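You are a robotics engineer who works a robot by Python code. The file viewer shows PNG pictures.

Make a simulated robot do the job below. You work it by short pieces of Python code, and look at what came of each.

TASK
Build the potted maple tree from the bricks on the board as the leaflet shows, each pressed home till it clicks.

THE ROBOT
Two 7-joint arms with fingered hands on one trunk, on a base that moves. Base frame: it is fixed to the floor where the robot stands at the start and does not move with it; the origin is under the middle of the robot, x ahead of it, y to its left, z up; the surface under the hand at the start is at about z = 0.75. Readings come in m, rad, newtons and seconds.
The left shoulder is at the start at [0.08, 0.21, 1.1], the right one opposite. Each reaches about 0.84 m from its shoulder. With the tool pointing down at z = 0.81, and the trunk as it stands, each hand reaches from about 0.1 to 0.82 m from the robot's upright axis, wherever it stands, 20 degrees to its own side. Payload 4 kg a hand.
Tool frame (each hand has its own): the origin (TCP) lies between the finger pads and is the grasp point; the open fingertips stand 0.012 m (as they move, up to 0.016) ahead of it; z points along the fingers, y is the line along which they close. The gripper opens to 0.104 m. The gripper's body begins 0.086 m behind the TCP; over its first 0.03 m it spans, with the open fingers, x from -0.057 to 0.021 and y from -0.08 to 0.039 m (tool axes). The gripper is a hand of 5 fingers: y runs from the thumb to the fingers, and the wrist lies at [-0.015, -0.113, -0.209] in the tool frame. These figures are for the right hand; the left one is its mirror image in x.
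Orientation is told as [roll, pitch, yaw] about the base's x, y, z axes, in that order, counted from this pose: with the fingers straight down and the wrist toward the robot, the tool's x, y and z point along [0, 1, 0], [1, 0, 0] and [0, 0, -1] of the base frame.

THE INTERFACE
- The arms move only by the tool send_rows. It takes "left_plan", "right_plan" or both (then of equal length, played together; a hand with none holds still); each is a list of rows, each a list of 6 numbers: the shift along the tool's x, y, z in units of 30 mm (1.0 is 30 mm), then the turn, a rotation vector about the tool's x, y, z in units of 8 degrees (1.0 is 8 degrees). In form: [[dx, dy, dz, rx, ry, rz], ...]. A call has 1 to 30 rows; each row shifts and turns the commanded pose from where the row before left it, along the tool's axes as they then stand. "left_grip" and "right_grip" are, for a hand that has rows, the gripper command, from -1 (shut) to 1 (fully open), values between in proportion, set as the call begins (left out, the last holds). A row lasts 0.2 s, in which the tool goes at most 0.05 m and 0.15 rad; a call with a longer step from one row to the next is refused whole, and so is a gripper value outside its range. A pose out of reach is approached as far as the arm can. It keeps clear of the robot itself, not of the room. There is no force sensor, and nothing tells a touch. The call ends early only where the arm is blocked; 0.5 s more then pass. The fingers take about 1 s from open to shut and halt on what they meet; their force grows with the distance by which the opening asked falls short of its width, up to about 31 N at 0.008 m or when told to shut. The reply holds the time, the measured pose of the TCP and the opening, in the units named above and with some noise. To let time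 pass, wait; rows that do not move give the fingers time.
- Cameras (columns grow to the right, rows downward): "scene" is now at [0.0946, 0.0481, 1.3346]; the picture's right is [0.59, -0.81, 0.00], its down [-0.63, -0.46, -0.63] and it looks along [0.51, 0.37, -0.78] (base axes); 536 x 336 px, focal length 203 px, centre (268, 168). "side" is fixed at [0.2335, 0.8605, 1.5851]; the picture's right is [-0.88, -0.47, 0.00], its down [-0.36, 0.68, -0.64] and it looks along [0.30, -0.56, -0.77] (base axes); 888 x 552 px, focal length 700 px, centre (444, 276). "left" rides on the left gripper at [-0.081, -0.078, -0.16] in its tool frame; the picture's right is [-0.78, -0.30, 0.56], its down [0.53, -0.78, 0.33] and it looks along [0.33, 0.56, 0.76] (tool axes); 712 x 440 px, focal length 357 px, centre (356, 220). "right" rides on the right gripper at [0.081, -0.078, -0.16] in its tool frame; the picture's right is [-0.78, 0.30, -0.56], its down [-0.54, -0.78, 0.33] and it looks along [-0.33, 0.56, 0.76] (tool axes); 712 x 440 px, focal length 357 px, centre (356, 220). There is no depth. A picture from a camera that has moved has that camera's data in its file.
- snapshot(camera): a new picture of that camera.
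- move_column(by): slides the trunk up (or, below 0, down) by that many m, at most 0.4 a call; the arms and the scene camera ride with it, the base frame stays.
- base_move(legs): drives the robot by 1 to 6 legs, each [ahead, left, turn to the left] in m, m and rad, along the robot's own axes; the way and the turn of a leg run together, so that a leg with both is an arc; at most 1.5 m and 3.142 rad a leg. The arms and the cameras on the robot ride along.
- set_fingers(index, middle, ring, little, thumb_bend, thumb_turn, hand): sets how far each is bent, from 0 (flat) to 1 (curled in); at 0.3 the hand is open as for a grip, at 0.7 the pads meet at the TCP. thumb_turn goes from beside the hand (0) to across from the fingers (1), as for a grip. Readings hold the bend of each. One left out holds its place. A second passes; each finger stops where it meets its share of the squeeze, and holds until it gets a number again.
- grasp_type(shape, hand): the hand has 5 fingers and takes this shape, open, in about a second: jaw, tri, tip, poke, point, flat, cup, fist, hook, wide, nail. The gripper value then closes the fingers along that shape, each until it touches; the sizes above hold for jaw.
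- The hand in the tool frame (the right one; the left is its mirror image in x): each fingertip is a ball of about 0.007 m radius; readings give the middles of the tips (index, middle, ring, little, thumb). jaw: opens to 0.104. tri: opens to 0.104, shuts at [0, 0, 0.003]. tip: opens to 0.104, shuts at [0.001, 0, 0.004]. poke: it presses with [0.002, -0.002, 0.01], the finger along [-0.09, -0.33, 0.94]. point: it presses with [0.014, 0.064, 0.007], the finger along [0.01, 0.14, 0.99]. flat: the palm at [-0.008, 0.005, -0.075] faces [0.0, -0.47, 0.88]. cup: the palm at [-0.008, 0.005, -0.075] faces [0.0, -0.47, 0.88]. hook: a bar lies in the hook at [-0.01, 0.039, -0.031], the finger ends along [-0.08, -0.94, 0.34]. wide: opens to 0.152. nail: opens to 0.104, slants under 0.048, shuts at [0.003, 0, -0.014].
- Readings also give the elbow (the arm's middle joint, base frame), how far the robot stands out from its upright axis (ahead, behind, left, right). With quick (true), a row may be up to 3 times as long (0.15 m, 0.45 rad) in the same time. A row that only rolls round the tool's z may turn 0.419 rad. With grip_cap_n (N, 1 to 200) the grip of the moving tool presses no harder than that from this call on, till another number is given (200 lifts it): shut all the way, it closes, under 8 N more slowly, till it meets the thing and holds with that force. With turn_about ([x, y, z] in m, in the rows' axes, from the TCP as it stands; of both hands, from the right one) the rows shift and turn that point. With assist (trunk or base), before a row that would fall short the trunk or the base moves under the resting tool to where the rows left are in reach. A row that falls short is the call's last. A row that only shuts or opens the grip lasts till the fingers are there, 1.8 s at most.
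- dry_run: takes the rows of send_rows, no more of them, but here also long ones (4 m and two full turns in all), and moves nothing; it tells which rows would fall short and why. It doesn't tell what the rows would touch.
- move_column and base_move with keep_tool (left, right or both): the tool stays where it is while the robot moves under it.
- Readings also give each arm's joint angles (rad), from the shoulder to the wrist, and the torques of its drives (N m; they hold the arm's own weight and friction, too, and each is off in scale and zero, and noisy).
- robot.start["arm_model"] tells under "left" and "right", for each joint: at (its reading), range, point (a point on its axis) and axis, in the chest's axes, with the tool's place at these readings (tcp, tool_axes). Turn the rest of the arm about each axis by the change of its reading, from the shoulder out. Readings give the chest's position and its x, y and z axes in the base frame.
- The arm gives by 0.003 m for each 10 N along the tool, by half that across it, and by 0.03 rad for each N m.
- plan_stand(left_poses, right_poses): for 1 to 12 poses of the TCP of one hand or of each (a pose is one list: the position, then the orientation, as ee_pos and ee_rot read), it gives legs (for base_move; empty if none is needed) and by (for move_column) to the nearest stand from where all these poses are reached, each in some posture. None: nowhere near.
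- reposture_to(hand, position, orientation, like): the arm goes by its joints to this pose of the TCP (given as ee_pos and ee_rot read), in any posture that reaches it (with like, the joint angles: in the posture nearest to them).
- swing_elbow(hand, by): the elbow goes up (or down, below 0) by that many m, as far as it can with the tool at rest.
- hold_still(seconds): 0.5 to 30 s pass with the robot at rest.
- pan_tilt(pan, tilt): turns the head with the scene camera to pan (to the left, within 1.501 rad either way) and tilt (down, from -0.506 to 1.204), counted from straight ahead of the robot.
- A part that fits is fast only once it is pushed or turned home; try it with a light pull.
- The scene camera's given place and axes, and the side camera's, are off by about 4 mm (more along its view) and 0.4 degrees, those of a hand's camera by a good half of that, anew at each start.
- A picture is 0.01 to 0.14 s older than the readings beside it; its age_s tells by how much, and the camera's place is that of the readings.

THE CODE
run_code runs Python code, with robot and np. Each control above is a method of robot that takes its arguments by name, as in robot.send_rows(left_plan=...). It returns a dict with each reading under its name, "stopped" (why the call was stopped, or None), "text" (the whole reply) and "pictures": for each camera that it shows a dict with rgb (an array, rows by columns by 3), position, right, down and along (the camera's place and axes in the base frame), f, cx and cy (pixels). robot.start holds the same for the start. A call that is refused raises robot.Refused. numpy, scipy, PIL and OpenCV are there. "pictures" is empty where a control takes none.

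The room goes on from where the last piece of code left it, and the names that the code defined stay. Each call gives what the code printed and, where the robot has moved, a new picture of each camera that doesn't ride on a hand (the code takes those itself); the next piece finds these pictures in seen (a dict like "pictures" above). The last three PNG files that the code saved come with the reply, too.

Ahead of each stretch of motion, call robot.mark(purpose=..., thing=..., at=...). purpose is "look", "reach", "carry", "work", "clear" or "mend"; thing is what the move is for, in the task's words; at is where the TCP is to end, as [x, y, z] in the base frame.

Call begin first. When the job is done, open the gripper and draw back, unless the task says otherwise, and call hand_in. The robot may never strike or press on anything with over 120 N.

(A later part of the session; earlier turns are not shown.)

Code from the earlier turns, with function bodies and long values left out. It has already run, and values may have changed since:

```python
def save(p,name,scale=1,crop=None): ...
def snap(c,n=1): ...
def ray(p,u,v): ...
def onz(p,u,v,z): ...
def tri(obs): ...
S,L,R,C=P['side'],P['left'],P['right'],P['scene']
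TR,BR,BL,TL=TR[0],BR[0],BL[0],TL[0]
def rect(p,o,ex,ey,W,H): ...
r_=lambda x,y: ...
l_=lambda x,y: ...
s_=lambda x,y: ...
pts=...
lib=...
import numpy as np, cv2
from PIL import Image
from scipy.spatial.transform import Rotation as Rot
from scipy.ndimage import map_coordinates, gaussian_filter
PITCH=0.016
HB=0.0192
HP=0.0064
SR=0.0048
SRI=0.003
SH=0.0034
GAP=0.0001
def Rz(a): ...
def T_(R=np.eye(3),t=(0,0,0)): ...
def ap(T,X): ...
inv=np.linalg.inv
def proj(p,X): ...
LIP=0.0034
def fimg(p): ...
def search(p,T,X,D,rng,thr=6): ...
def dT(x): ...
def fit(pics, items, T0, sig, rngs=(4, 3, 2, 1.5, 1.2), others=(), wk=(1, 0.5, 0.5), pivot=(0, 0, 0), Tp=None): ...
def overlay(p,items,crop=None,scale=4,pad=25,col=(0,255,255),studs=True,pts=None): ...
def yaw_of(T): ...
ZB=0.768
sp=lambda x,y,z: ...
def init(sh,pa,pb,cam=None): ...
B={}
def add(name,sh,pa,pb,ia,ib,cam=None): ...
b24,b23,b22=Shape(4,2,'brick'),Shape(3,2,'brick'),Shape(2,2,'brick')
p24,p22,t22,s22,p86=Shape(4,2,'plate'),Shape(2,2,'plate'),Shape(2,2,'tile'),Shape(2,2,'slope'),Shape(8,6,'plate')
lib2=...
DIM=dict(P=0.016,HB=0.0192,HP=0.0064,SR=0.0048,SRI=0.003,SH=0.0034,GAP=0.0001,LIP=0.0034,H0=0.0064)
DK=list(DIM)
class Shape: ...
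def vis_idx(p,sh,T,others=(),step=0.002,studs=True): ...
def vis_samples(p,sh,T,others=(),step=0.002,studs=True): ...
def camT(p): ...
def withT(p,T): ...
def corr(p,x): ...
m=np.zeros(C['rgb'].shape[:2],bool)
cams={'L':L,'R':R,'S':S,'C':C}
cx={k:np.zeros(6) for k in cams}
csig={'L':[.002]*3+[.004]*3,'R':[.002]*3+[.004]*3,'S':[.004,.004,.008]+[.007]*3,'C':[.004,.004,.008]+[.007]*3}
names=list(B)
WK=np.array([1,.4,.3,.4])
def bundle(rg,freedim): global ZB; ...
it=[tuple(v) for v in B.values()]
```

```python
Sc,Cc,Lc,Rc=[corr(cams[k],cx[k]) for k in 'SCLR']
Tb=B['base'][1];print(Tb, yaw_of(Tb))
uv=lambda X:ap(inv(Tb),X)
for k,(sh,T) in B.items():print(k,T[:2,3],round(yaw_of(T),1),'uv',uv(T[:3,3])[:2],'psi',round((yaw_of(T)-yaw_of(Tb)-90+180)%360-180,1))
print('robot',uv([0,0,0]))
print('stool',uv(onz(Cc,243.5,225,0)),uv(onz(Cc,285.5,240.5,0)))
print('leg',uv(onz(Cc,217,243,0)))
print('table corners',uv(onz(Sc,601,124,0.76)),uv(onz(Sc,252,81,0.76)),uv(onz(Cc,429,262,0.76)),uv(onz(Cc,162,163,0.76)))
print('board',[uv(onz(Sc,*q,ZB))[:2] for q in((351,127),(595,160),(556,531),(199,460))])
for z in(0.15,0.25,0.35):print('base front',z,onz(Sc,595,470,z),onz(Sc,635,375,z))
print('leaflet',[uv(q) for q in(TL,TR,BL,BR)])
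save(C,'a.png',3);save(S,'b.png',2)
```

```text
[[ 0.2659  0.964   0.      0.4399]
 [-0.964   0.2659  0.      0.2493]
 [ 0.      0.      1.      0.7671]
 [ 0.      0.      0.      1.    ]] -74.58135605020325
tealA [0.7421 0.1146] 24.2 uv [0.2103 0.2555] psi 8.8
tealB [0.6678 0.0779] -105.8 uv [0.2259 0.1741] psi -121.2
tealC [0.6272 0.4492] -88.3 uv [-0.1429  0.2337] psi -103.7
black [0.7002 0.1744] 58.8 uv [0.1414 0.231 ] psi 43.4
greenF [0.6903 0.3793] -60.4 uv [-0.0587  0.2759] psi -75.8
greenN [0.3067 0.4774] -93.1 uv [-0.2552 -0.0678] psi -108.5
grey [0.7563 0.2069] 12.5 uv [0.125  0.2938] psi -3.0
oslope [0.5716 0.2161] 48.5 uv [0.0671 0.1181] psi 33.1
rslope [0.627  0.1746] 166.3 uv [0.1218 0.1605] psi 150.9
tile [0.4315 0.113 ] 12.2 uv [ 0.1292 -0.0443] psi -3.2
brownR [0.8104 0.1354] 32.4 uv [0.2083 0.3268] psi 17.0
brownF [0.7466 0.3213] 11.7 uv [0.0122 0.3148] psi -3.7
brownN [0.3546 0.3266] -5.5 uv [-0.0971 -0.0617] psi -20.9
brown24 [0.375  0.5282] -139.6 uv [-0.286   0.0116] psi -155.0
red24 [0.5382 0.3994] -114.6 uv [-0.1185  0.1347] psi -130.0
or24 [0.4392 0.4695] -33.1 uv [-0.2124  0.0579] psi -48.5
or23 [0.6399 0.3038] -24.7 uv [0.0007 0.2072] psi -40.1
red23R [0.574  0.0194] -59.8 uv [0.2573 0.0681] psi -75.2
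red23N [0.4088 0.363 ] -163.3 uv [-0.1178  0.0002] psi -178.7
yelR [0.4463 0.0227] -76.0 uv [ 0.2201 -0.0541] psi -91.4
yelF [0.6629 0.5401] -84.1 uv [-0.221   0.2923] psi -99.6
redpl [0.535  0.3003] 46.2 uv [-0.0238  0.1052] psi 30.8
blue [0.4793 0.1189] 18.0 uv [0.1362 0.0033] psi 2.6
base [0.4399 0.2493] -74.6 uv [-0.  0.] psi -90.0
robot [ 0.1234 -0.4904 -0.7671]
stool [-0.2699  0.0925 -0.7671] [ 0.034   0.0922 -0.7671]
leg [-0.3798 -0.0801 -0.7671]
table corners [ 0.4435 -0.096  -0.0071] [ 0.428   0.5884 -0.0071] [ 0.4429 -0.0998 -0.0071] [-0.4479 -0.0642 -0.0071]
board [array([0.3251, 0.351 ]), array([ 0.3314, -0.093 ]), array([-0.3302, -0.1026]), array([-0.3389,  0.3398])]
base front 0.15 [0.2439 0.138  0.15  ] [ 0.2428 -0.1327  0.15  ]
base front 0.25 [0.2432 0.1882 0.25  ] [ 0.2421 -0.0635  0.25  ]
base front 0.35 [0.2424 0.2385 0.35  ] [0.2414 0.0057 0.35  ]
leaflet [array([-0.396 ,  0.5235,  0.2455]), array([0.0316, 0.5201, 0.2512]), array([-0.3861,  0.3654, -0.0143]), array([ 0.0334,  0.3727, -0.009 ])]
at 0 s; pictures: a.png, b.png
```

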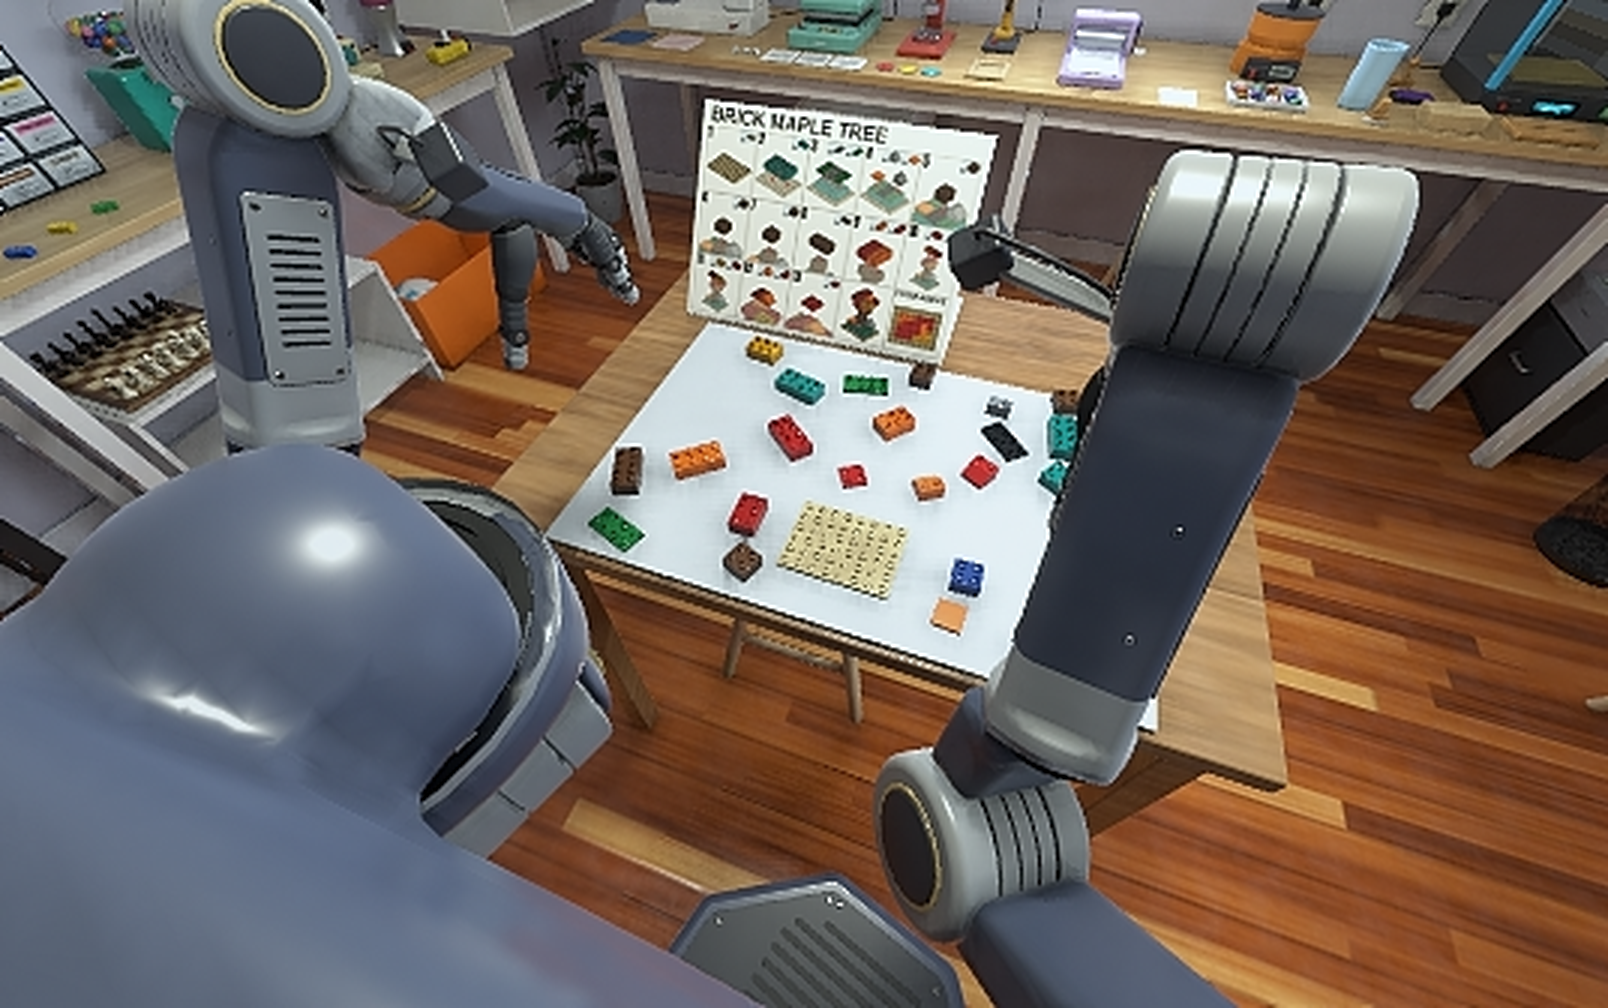

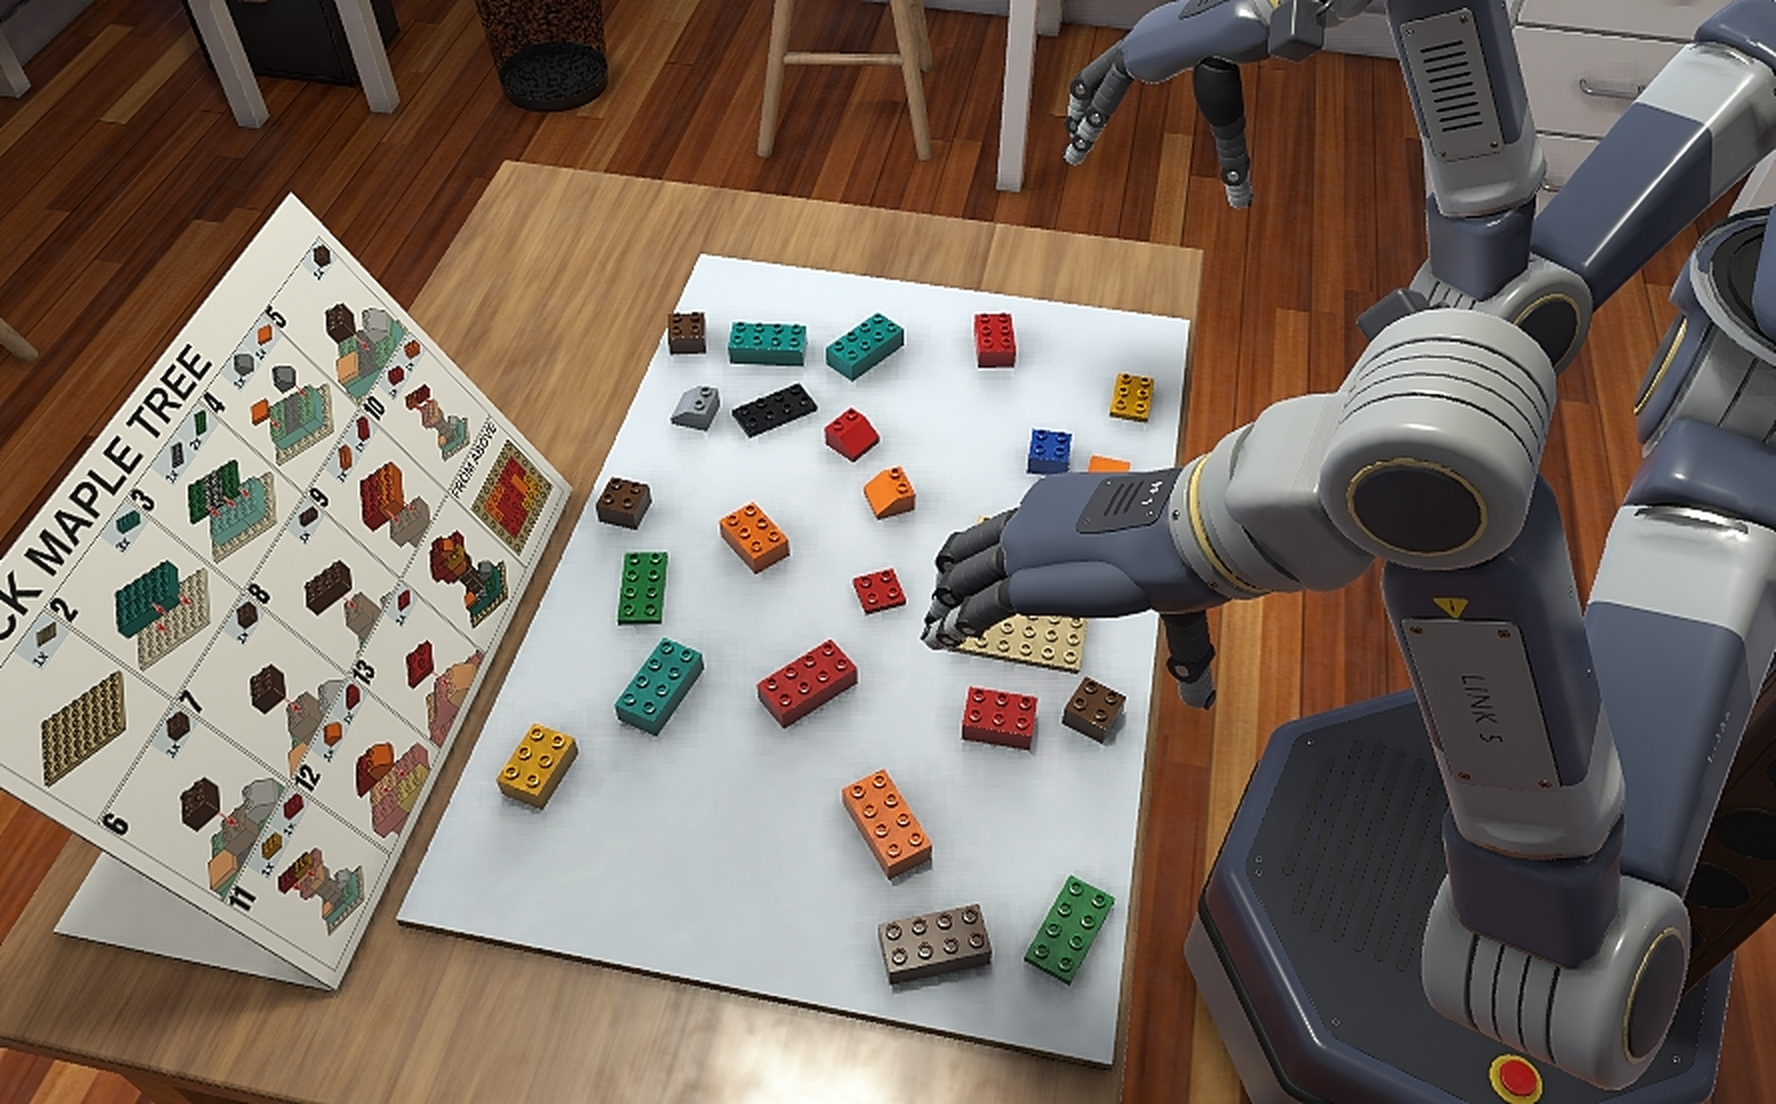

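```python
lib3=r'''
R0=np.array([[0,1,0],[1,0,0],[0,0,-1.]]).T
def rpy2R(r): return Rot.from_euler('xyz',r).as_matrix()@R0
def R2rpy(R): return Rot.from_matrix(R@R0.T).as_euler('xyz')
def rod(a,t):
    K=np.array([[0,-a[2],a[1]],[a[2],0,-a[0]],[-a[1],a[0],0]]);return np.eye(3)+np.sin(t)*K+(1-np.cos(t))*K@K
class Arm:
    def __init__(s,m):
        s.q0=np.array(m['at']);s.rg=np.array(m['range']);s.p=np.array(m['point']);s.a=np.array(m['axis']);s.a/=np.linalg.norm(s.a,axis=1)[:,None]
        U,_,V=np.linalg.svd(np.array(m['tool_axes']).T);s.T0=T_(U@V,m['tcp'])
    def fk(s,q):
        R=np.eye(3);t=np.zeros(3);P=[];A=[]
        for i in range(7):
            P.append(R@s.p[i]+t);A.append(R@s.a[i]);Ri=rod(s.a[i],q[i]-s.q0[i]);t=t+R@(s.p[i]-Ri@s.p[i]);R=R@Ri
        T=T_(R,t)@s.T0;P=np.array(P);A=np.array(A)
        J=np.vstack([np.cross(A,T[:3,3]-P).T,A.T]);return T,J,P
    def ik(s,T,q,n=80,mid=0.05):
        q=np.array(q,float);c=s.rg.mean(1);hw=(s.rg[:,1]-s.rg[:,0])/2
        for i in range(n):
            Tc,J,P=s.fk(q);e=np.r_[T[:3,3]-Tc[:3,3],0.3*Rot.from_matrix(T[:3,:3]@Tc[:3,:3].T).as_rotvec()];J=J.copy();J[3:]*=0.3
            Ji=J.T@np.linalg.inv(J@J.T+1e-4*np.eye(6));z=-mid*((q-c)/hw)**3*(i<n-10)
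            d=Ji@e+(np.eye(7)-Ji@J)@z;d*=min(1,0.3/abs(d).max());q=np.clip(q+d,s.rg[:,0],s.rg[:,1])
        return q,np.linalg.norm(e),P
ARM={h:Arm(robot.start['arm_model'][h]) for h in('left','right')}
'''
open('lib3.py','w').write(lib3);exec(lib3)
def toolT(u,v,z,psi): # in the plate's frame (u right, v ahead)
    return T_(Rz(np.radians(psi+90))@R0,(u,v,z))
def chk(stand,h,u,v,z,psi):
    su,sv,sh,sz=stand
    Ch=T_(Rz(np.radians(90+sh)),(su,sv,sz-ZB))
    T=inv(Ch)@toolT(u,v,z,psi);a=ARM[h];sg=1 if h=='left' else -1
    q,e,Pp=a.ik(T,[0.8*sg,0.6,-0.8*sg,1.5,1.2*sg,-1.3,0],mid=0.2)
    mg=np.minimum(q-a.rg[:,0],a.rg[:,1]-q)
    return e,mg.min(),mg.argmin(),q,ap(Ch,Pp[3])
cases=[('right',.21,.2555,.02,99),('right',.226,.174,.02,59),('left',-.143,.234,.02,-104),('right',.141,.231,.015,43),('left',-.059,.276,.015,-76),('left',-.255,-.068,.015,-108),('left',-.255,-.068,.015,72),
('right',.125,.294,.02,87),('right',.129,-.044,.015,-3),('right',.208,.327,.02,17),('left',.012,.315,.02,-4),('right',.012,.315,.02,-4),('left',-.097,-.062,.02,-21),('left',-.286,.012,.02,-65),('left',-.118,.135,.02,-130),('left',-.118,.135,.02,50),('right',-.118,.135,.02,50),('left',-.212,.058,.02,-48),
('right',0,.207,.02,50),('right',.257,.068,.02,15),('left',-.118,0,.02,-89),('left',-.221,.292,.02,-10),('right',.067,.118,.02,123),('right',.122,.16,.02,61),('left',-.024,.105,.015,-59),
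('left',0,0,.025,0),('right',0,0,.025,0),('left',0,0,.025,-90),('right',0,0,.025,90),('left',0,0,.21,0),('right',0,0,.21,0),('left',0,0,.19,-90),('right',0,0,.19,90)]
for stand in[(0.02,-0.36,0,1.1),(0.02,-0.33,0,1.15)]:
    print(stand)
    for c in cases:
        e,m,j,q,el=chk(stand,*c);print(c,round(e,3),round(m,2),j,np.round(q,2),np.round(el,2))
```

```text
(0.02, -0.36, 0, 1.1)
('right', 0.21, 0.2555, 0.02, 99) 0.0 0.25 5 [ 0.12  1.23  0.2   0.32  0.42 -1.76 -1.86] [ 0.26 -0.01  0.22]
('right', 0.226, 0.174, 0.02, 59) 0.0 0.26 5 [ 0.28  0.63 -0.06  1.39  0.65 -1.75 -1.04] [ 0.28 -0.13  0.08]
('left', -0.143, 0.234, 0.02, -104) 0.0 0.33 5 [ 0.29  1.21 -0.81  0.51  1.38 -1.68 -1.72] [-0.28 -0.02  0.21]
('right', 0.141, 0.231, 0.015, 43) 0.0 0.46 5 [-0.34  0.74  0.56  1.3   0.13 -1.54 -0.89] [ 0.16 -0.11  0.1 ]
('left', -0.059, 0.276, 0.015, -76) 0.0 0.61 3 [ 0.19  1.12 -0.71  0.65  1.22 -1.35 -1.15] [-0.25 -0.03  0.19]
('left', -0.255, -0.068, 0.015, -108) 0.0 0.31 0 [ 1.56  1.2  -1.73  1.84  1.83 -1.53 -1.59] [-0.47 -0.3   0.23]
('left', -0.255, -0.068, 0.015, 72) 0.0 0.24 3 [ 1.11 -0.47 -1.09  2.33 -0.98 -1.63  0.81] [-0.07 -0.36  0.07]
('right', 0.125, 0.294, 0.02, 87) 0.0 0.14 3 [-0.03  1.31  0.48  0.18  0.18 -1.49 -1.63] [0.21 0.   0.24]
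('right', 0.129, -0.044, 0.015, -3) 0.0 0.2 3 [-0.43 -0.23 -0.19  2.37 -0.42 -1.6   0.53] [ 0.27 -0.36  0.04]
('right', 0.208, 0.327, 0.02, 17) 0.0 0.78 5 [-0.28  1.    0.76  0.95 -0.25 -1.23 -0.65] [ 0.15 -0.05  0.16]
('left', 0.012, 0.315, 0.02, -4) 0.0 0.84 5 [-0.04  1.04 -0.78  0.87  0.31 -1.17  0.59] [-0.19 -0.03  0.17]
('right', 0.012, 0.315, 0.02, -4) 0.0 0.76 3 [-0.66  1.05  0.65  0.79 -0.75 -1.09  0.31] [ 0.07 -0.09  0.17]
('left', -0.097, -0.062, 0.02, -21) 0.0 0.11 3 [ 0.26 -0.4  -0.44  2.46 -0.01 -1.46 -0.27] [-0.16 -0.41  0.06]
('left', -0.286, 0.012, 0.02, -65) 0.0 0.3 0 [ 1.57  0.78 -1.29  1.77  1.39 -1.62 -1.07] [-0.39 -0.3   0.12]
('left', -0.118, 0.135, 0.02, -130) 0.0 0.24 5 [ 0.48  1.16 -1.22  0.97  1.67 -1.77 -1.78] [-0.33 -0.05  0.21]
('left', -0.118, 0.135, 0.02, 50) 0.0 0.19 5 [-0.53  0.47  0.15  1.65 -0.7  -1.81  0.98] [-0.13 -0.18  0.06]
('right', -0.118, 0.135, 0.02, 50) 0.0 0.62 5 [-0.79  0.69  0.27  1.32  0.04 -1.38 -0.34] [ 0.1  -0.16  0.09]
('left', -0.212, 0.058, 0.02, -48) 0.0 0.34 5 [ 1.19  0.43 -0.95  1.9   0.91 -1.67 -0.73] [-0.3  -0.25  0.06]
('right', 0, 0.207, 0.02, 50) 0.0 0.55 5 [-0.61  0.76  0.51  1.26  0.07 -1.46 -0.73] [ 0.11 -0.13  0.1 ]
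('right', 0.257, 0.068, 0.02, 15) 0.0 0.34 5 [-0.28  0.18  0.6   2.06  0.25 -1.66 -0.51] [ 0.21 -0.25  0.03]
('left', -0.118, 0, 0.02, -89) 0.0 0.66 3 [ 1.19  0.97 -1.58  1.9   1.5  -1.34 -0.9 ] [-0.43 -0.21  0.16]
('left', -0.221, 0.292, 0.02, -10) 0.0 0.85 5 [ 0.58  0.93 -0.86  1.15  0.65 -1.16  0.04] [-0.33 -0.1   0.14]
('right', 0.067, 0.118, 0.02, 123) 0.0 0.32 5 [ 0.32  1.04 -1.06  1.09  1.52 -1.68 -1.48] [ 0.33 -0.05  0.17]
('right', 0.122, 0.16, 0.02, 61) 0.0 0.3 5 [-0.09  0.57  0.11  1.49  0.5  -1.71 -0.92] [ 0.22 -0.14  0.07]
('left', -0.024, 0.105, 0.015, -59) 0.0 0.74 5 [ 0.68  0.78 -1.26  1.71  0.95 -1.26 -0.26] [-0.33 -0.13  0.12]
('left', 0, 0, 0.025, 0) 0.0 0.24 5 [-0.26  0.15 -0.58  2.11 -0.39 -1.77  0.68] [-0.19 -0.25  0.03]
('right', 0, 0, 0.025, 0) 0.0 0.24 5 [-0.87  0.23 -0.04  1.99 -0.5  -1.77  0.7 ] [ 0.2  -0.25  0.04]
('left', 0, 0, 0.025, -90) 0.0 0.69 3 [ 0.76  0.91 -1.49  1.88  1.29 -1.27 -0.57] [-0.36 -0.13  0.15]
('right', 0, 0, 0.025, 90) 0.0 0.22 5 [-0.08  0.38 -0.36  1.83  0.73 -1.79 -0.82] [ 0.23 -0.19  0.05]
('left', 0, 0, 0.21, 0) 0.0 0.22 5 [ 0.32  1.83 -1.32  2.13  1.29 -1.79  1.76] [-0.3  -0.01  0.41]
('right', 0, 0, 0.21, 0) 0.0 0.24 0 [-1.63  1.16  0.84  2.01 -1.33 -1.74 -0.11] [-0.04 -0.31  0.2 ]
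('left', 0, 0, 0.19, -90) 0.0 0.58 5 [ 0.62  1.35 -1.14  1.91  1.7  -1.43 -0.3 ] [-0.37 -0.06  0.26]
('right', 0, 0, 0.19, 90) 0.0 0.1 5 [-1.33  1.79  1.48  1.86 -1.23 -1.91 -2.  ] [-0.06 -0.23  0.4 ]
(0.02, -0.33, 0, 1.15)
('right', 0.21, 0.2555, 0.02, 99) 0.0 0.27 5 [ 0.19  1.03 -0.11  0.53  0.72 -1.74 -1.81] [ 0.28 -0.01  0.21]
('right', 0.226, 0.174, 0.02, 59) 0.0 0.32 5 [ 0.27  0.47 -0.02  1.45  0.63 -1.69 -1.13] [ 0.26 -0.14  0.11]
('left', -0.143, 0.234, 0.02, -104) 0.0 0.4 5 [ 0.39  1.07 -0.92  0.67  1.42 -1.6  -1.69] [-0.3  -0.02  0.23]
('right', 0.141, 0.231, 0.015, 43) 0.0 0.56 5 [-0.31  0.55  0.45  1.37  0.25 -1.45 -0.86] [ 0.18 -0.12  0.12]
('left', -0.059, 0.276, 0.015, -76) 0.0 0.72 5 [ 0.26  0.98 -0.79  0.78  1.21 -1.28 -1.14] [-0.26 -0.02  0.2 ]
('left', -0.255, -0.068, 0.015, -108) 0.0 0.23 0 [ 1.64  1.22 -1.95  1.85  1.78 -1.37 -1.71] [-0.47 -0.29  0.29]
('left', -0.255, -0.068, 0.015, 72) 0.0 0.28 3 [ 0.74 -0.61 -0.66  2.29 -0.9  -1.41  0.99] [-0.07 -0.4   0.15]
('right', 0.125, 0.294, 0.02, 87) 0.0 0.42 3 [-0.05  1.08  0.26  0.45  0.41 -1.54 -1.61] [0.21 0.   0.22]
('right', 0.129, -0.044, 0.015, -3) 0.0 0.26 3 [-0.35 -0.49 -0.3   2.31 -0.52 -1.31  0.63] [ 0.29 -0.4   0.13]
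('right', 0.208, 0.327, 0.02, 17) 0.0 0.82 5 [-0.31  0.83  0.73  1.05 -0.14 -1.19 -0.66] [ 0.15 -0.05  0.17]
('left', 0.012, 0.315, 0.02, -4) 0.0 0.87 5 [-0.03  0.88 -0.77  0.97  0.2  -1.13  0.63] [-0.2  -0.03  0.18]
('right', 0.012, 0.315, 0.02, -4) 0.0 0.86 3 [-0.71  0.89  0.64  0.9  -0.69 -1.05  0.34] [ 0.08 -0.09  0.18]
('left', -0.097, -0.062, 0.02, -21) 0.0 0.17 3 [-0.02 -0.66 -0.2   2.39  0.01 -1.11 -0.22] [-0.2  -0.45  0.16]
('left', -0.286, 0.012, 0.02, -65) 0.004 0.0 5 [ 1.16  0.24 -0.5   1.78  0.84 -2.01 -1.45] [-0.24 -0.24  0.09]
('left', -0.118, 0.135, 0.02, -130) 0.0 0.32 5 [ 0.56  1.05 -1.3   1.07  1.62 -1.69 -1.79] [-0.34 -0.04  0.23]
('left', -0.118, 0.135, 0.02, 50) 0.0 0.24 5 [-0.39  0.3  -0.07  1.68 -0.62 -1.77  1.15] [-0.16 -0.19  0.09]
('right', -0.118, 0.135, 0.02, 50) 0.0 0.74 5 [-0.74  0.53  0.12  1.37  0.09 -1.27 -0.25] [ 0.14 -0.15  0.11]
('left', -0.212, 0.058, 0.02, -48) 0.0 0.27 5 [ 0.78  0.1  -0.35  1.91  0.66 -1.74 -1.06] [-0.2  -0.25  0.08]
('right', 0, 0.207, 0.02, 50) 0.0 0.65 5 [-0.58  0.58  0.38  1.33  0.18 -1.36 -0.67] [ 0.14 -0.13  0.12]
('right', 0.257, 0.068, 0.02, 15) 0.0 0.5 3 [-0.47 -0.09  0.74  2.07  0.36 -1.43 -0.46] [ 0.24 -0.29  0.08]
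('left', -0.118, 0, 0.02, -89) 0.0 0.25 5 [ 1.38  0.34 -1.43  1.93  1.01 -1.76 -1.18] [-0.29 -0.25  0.1 ]
('left', -0.221, 0.292, 0.02, -10) 0.0 0.89 5 [ 0.62  0.74 -0.81  1.23  0.54 -1.12 -0.02] [-0.31 -0.1   0.15]
('right', 0.067, 0.118, 0.02, 123) 0.0 0.35 5 [ 0.36  0.87 -1.04  1.18  1.37 -1.66 -1.51] [ 0.33 -0.05  0.18]
('right', 0.122, 0.16, 0.02, 61) 0.0 0.39 5 [-0.13  0.4   0.16  1.55  0.5  -1.62 -0.98] [ 0.22 -0.15  0.1 ]
('left', -0.024, 0.105, 0.015, -59) 0.0 0.66 5 [ 0.68  0.41 -1.1   1.75  0.7  -1.34 -0.49] [-0.27 -0.18  0.11]
('left', 0, 0, 0.025, 0) 0.0 0.48 3 [ 0.63 -0.39 -1.28  2.09 -0.69 -1.36  0.45] [-0.13 -0.36  0.11]
('right', 0, 0, 0.025, 0) 0.0 0.36 5 [-0.71  0.06 -0.31  1.97 -0.52 -1.65  0.87] [ 0.24 -0.25  0.08]
('left', 0, 0, 0.025, -90) 0.0 0.66 3 [ 0.91  0.69 -1.63  1.91  1.11 -1.27 -0.66] [-0.35 -0.15  0.15]
('right', 0, 0, 0.025, 90) 0.0 0.3 5 [-0.4   0.17 -0.02  1.86  0.59 -1.7  -0.97] [ 0.22 -0.22  0.08]
('left', 0, 0, 0.21, 0) 0.0 0.22 5 [ 0.25  1.75 -1.48  2.24  1.17 -1.79  1.95] [-0.28  0.03  0.44]
('right', 0, 0, 0.21, 0) 0.0 0.11 5 [-1.62  0.82  0.72  2.11 -1.11 -1.9   0.1 ] [ 0.02 -0.28  0.17]
('left', 0, 0, 0.19, -90) 0.0 0.52 3 [ 0.7   1.25 -1.29  2.05  1.58 -1.33 -0.28] [-0.38 -0.05  0.28]
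('right', 0, 0, 0.19, 90) 0.0 0.49 5 [ 0.44  1.06 -1.12  1.99  1.37 -1.52 -0.2 ] [ 0.36 -0.03  0.23]
at 0 s; pictures: none, as the robot has not moved
```

```python
for i in range(3):
    p=robot.snapshot(camera='right')['pictures']['right'];print(p['position'],p['along'],p['right'])
d=ap(Tb,[0.02,-0.335,0])[:2];th=np.radians(yaw_of(Tb)+90)
leg=(Rz(-th/2)[:2,:2]@d)*(th/2)/np.sin(th/2)
print(d,th,leg)
tcp=Rz(th)@np.array([0.452,0.056,1.07])+np.r_[d,0]
robot.mark(purpose='reach',thing='the bricks on the board',at=tcp.tolist())
r=robot.base_move(legs=[[float(leg[0]),float(leg[1]),float(th)]]);print(r['text'])
r=robot.move_column(by=0.06)
r=robot.pan_tilt(pan=0.0,tilt=1.0);print(r['text'])
```

```text
[0.3737 0.1385 1.1703] [ 0.5552 -0.3356 -0.761 ] [ 0.2969 -0.7748  0.5582]
[0.3737 0.1385 1.1703] [ 0.5552 -0.3356 -0.761 ] [ 0.2969 -0.7748  0.5582]
[0.3737 0.1385 1.1703] [ 0.5552 -0.3356 -0.761 ] [ 0.2969 -0.7748  0.5582]
[0.1223 0.141 ] 0.2691061031166565 [0.1405 0.1237]
clock: 2.1
left_ee_pos: [0.327, 0.6794, 1.0312]
left_ee_rot: [-0.002, 0.002, 0.261]
left_gripper_width: 0.1033
left_shape: jaw
left_bend: [0.3, 0.3, 0.3, 0.3, 0.3, 0.97]
left_fingertips: [[-0.0061, 0.0577, 0.0029], [0.0108, 0.059, 0.0031], [0.0279, 0.0609, -0.0002], [0.043, 0.0573, -0.0188], [-0.0002, -0.0591, 0.0012]]
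left_joint angles: [1.508, 1.197, -0.494, 1.822, 1.318, -2.014, -0.054]
left_joint torques: [0.4, 11.77, 2.99, 0.73, 0.15, 0.83, 0.09]
left_elbow: [0.0834, 0.6336, 0.9733]
right_ee_pos: [0.5431, 0.3145, 1.0102]
right_ee_rot: [-0.003, 0.003, 0.261]
right_gripper_width: 0.1037
right_shape: jaw
right_bend: [0.3, 0.3, 0.3, 0.3, 0.3, 0.97]
right_fingertips: [[0.0068, 0.0579, 0.0031], [-0.0109, 0.0588, 0.0032], [-0.0269, 0.059, -0.0003], [-0.0432, 0.0573, -0.0187], [-0.0001, -0.0587, 0.0014]]
right_joint angles: [-1.021, 1.107, 0.325, 1.649, -0.834, -2.014, 0.15]
right_joint torques: [-1.06, 12.85, -1.87, 3.47, -0.09, 0.57, -0.1]
right_elbow: [0.3217, 0.2132, 0.9502]
trunk travel left (down, up): [-0.475, 0.365]
robot x, y, heading: [0.1211, 0.1416, 0.26]
stands out: [0.528, 0.27, 0.549, 0.297]
chest position: [0.1234, 0.1454, 1.0991]
chest axes: [[0.9659, 0.2588, -0.0016], [-0.2588, 0.9659, -0.0019], [0.0011, 0.0023, 1.0]]
head pan, tilt: [0.63, 0.888]
clock: 4.9
left_ee_pos: [0.3285, 0.6793, 1.0925]
left_ee_rot: [-0.002, 0.002, 0.261]
left_gripper_width: 0.1033
left_shape: jaw
left_bend: [0.3, 0.3, 0.3, 0.3, 0.3, 0.97]
left_fingertips: [[-0.0061, 0.0577, 0.0029], [0.0108, 0.059, 0.0031], [0.0279, 0.0609, -0.0002], [0.043, 0.0573, -0.0188], [-0.0002, -0.0591, 0.0012]]
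left_joint angles: [1.506, 1.199, -0.492, 1.822, 1.318, -2.016, -0.054]
left_joint torques: [0.18, 11.56, 2.83, 0.59, 0.13, 0.84, 0.09]
left_elbow: [0.0838, 0.6326, 1.0336]
right_ee_pos: [0.5456, 0.3144, 1.0709]
right_ee_rot: [-0.003, 0.003, 0.261]
right_gripper_width: 0.1037
right_shape: jaw
right_bend: [0.3, 0.3, 0.3, 0.3, 0.3, 0.97]
right_fingertips: [[0.0068, 0.0579, 0.0031], [-0.0109, 0.0588, 0.0032], [-0.0269, 0.059, -0.0003], [-0.0432, 0.0573, -0.0187], [-0.0001, -0.0587, 0.0014]]
right_joint angles: [-1.019, 1.108, 0.323, 1.648, -0.834, -2.016, 0.148]
right_joint torques: [-0.95, 13.3, -1.76, 3.34, -0.08, 0.58, -0.07]
right_elbow: [0.3213, 0.2101, 1.0085]
trunk travel left (down, up): [-0.535, 0.305]
robot x, y, heading: [0.1211, 0.1416, 0.26]
stands out: [0.528, 0.27, 0.55, 0.296]
chest position: [0.1237, 0.1444, 1.1605]
chest axes: [[0.9659, 0.2588, -0.0018], [-0.2588, 0.9659, -0.002], [0.0012, 0.0024, 1.0]]
head pan, tilt: [-0.002, 1.0]
at 5 s; pictures: scene, side
```

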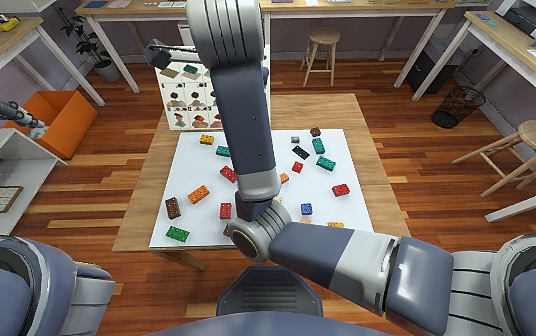

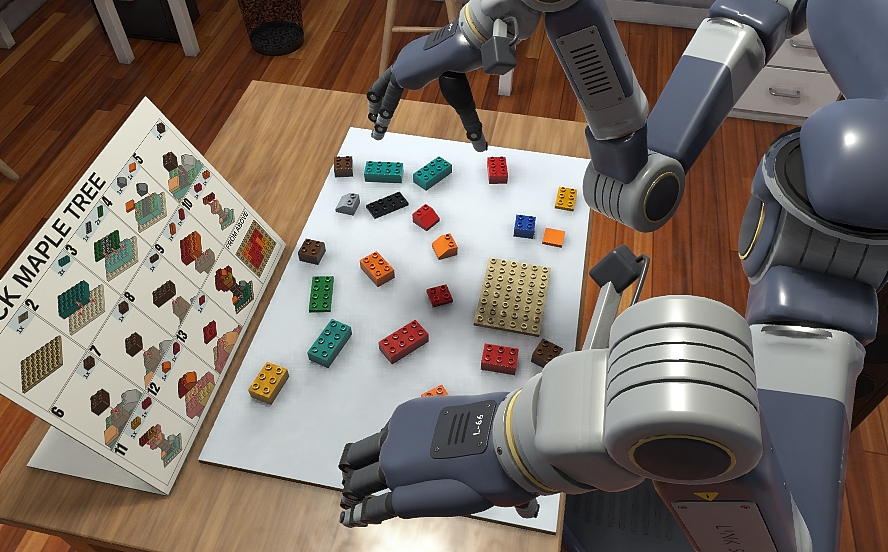

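```python
robot.mark(purpose='reach',thing='teal bricks',at=[0.742,0.115,0.79])
r=robot.grasp_type(shape='tri',hand='right')
r=robot.grasp_type(shape='tri',hand='left');print(r['text'])
P1={c:snap(c,4) for c in['left','right','side']}
save(P1['left'],'a.png',2);save(P1['right'],'b.png',2);save(P1['side'],'c.png',4,(320,0,620,200))
```

```text
clock: 6.7
left_ee_pos: [0.3284, 0.6793, 1.0926]
left_ee_rot: [-0.002, 0.002, 0.261]
left_gripper_width: 0.1018
left_shape: tri
left_bend: [0.31, 0.3, 0.93, 0.93, 0.3, 0.97]
left_fingertips: [[-0.0093, 0.0583, 0.0027], [0.0091, 0.0589, 0.0042], [0.0246, -0.0078, -0.0522], [0.0363, -0.0089, -0.0571], [-0.0002, -0.0591, 0.0012]]
left_joint angles: [1.506, 1.199, -0.492, 1.822, 1.318, -2.016, -0.054]
left_joint torques: [-0.03, 11.57, 2.75, 0.57, 0.1, 0.83, 0.06]
left_elbow: [0.0838, 0.6326, 1.0336]
right_ee_pos: [0.5456, 0.3144, 1.0709]
right_ee_rot: [-0.003, 0.003, 0.261]
right_gripper_width: 0.1018
right_shape: tri
right_bend: [0.31, 0.3, 0.95, 0.96, 0.3, 0.97]
right_fingertips: [[0.0099, 0.0576, 0.0032], [-0.0097, 0.0586, 0.0034], [-0.0252, -0.0076, -0.055], [-0.0365, -0.0086, -0.0622], [0.0001, -0.0591, 0.0025]]
right_joint angles: [-1.019, 1.108, 0.323, 1.648, -0.834, -2.016, 0.148]
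right_joint torques: [-0.96, 13.22, -1.78, 3.11, -0.07, 0.57, -0.07]
right_elbow: [0.3229, 0.2078, 1.0067]
trunk travel left (down, up): [-0.535, 0.305]
robot x, y, heading: [0.1211, 0.1416, 0.26]
stands out: [0.528, 0.27, 0.55, 0.296]
chest position: [0.1237, 0.1444, 1.1605]
chest axes: [[0.9659, 0.2588, -0.0018], [-0.2588, 0.9659, -0.002], [0.0012, 0.0024, 1.0]]
head pan, tilt: [-0.002, 1.0]
at 7 s; pictures: scene, side, a.png, b.png, c.png
```

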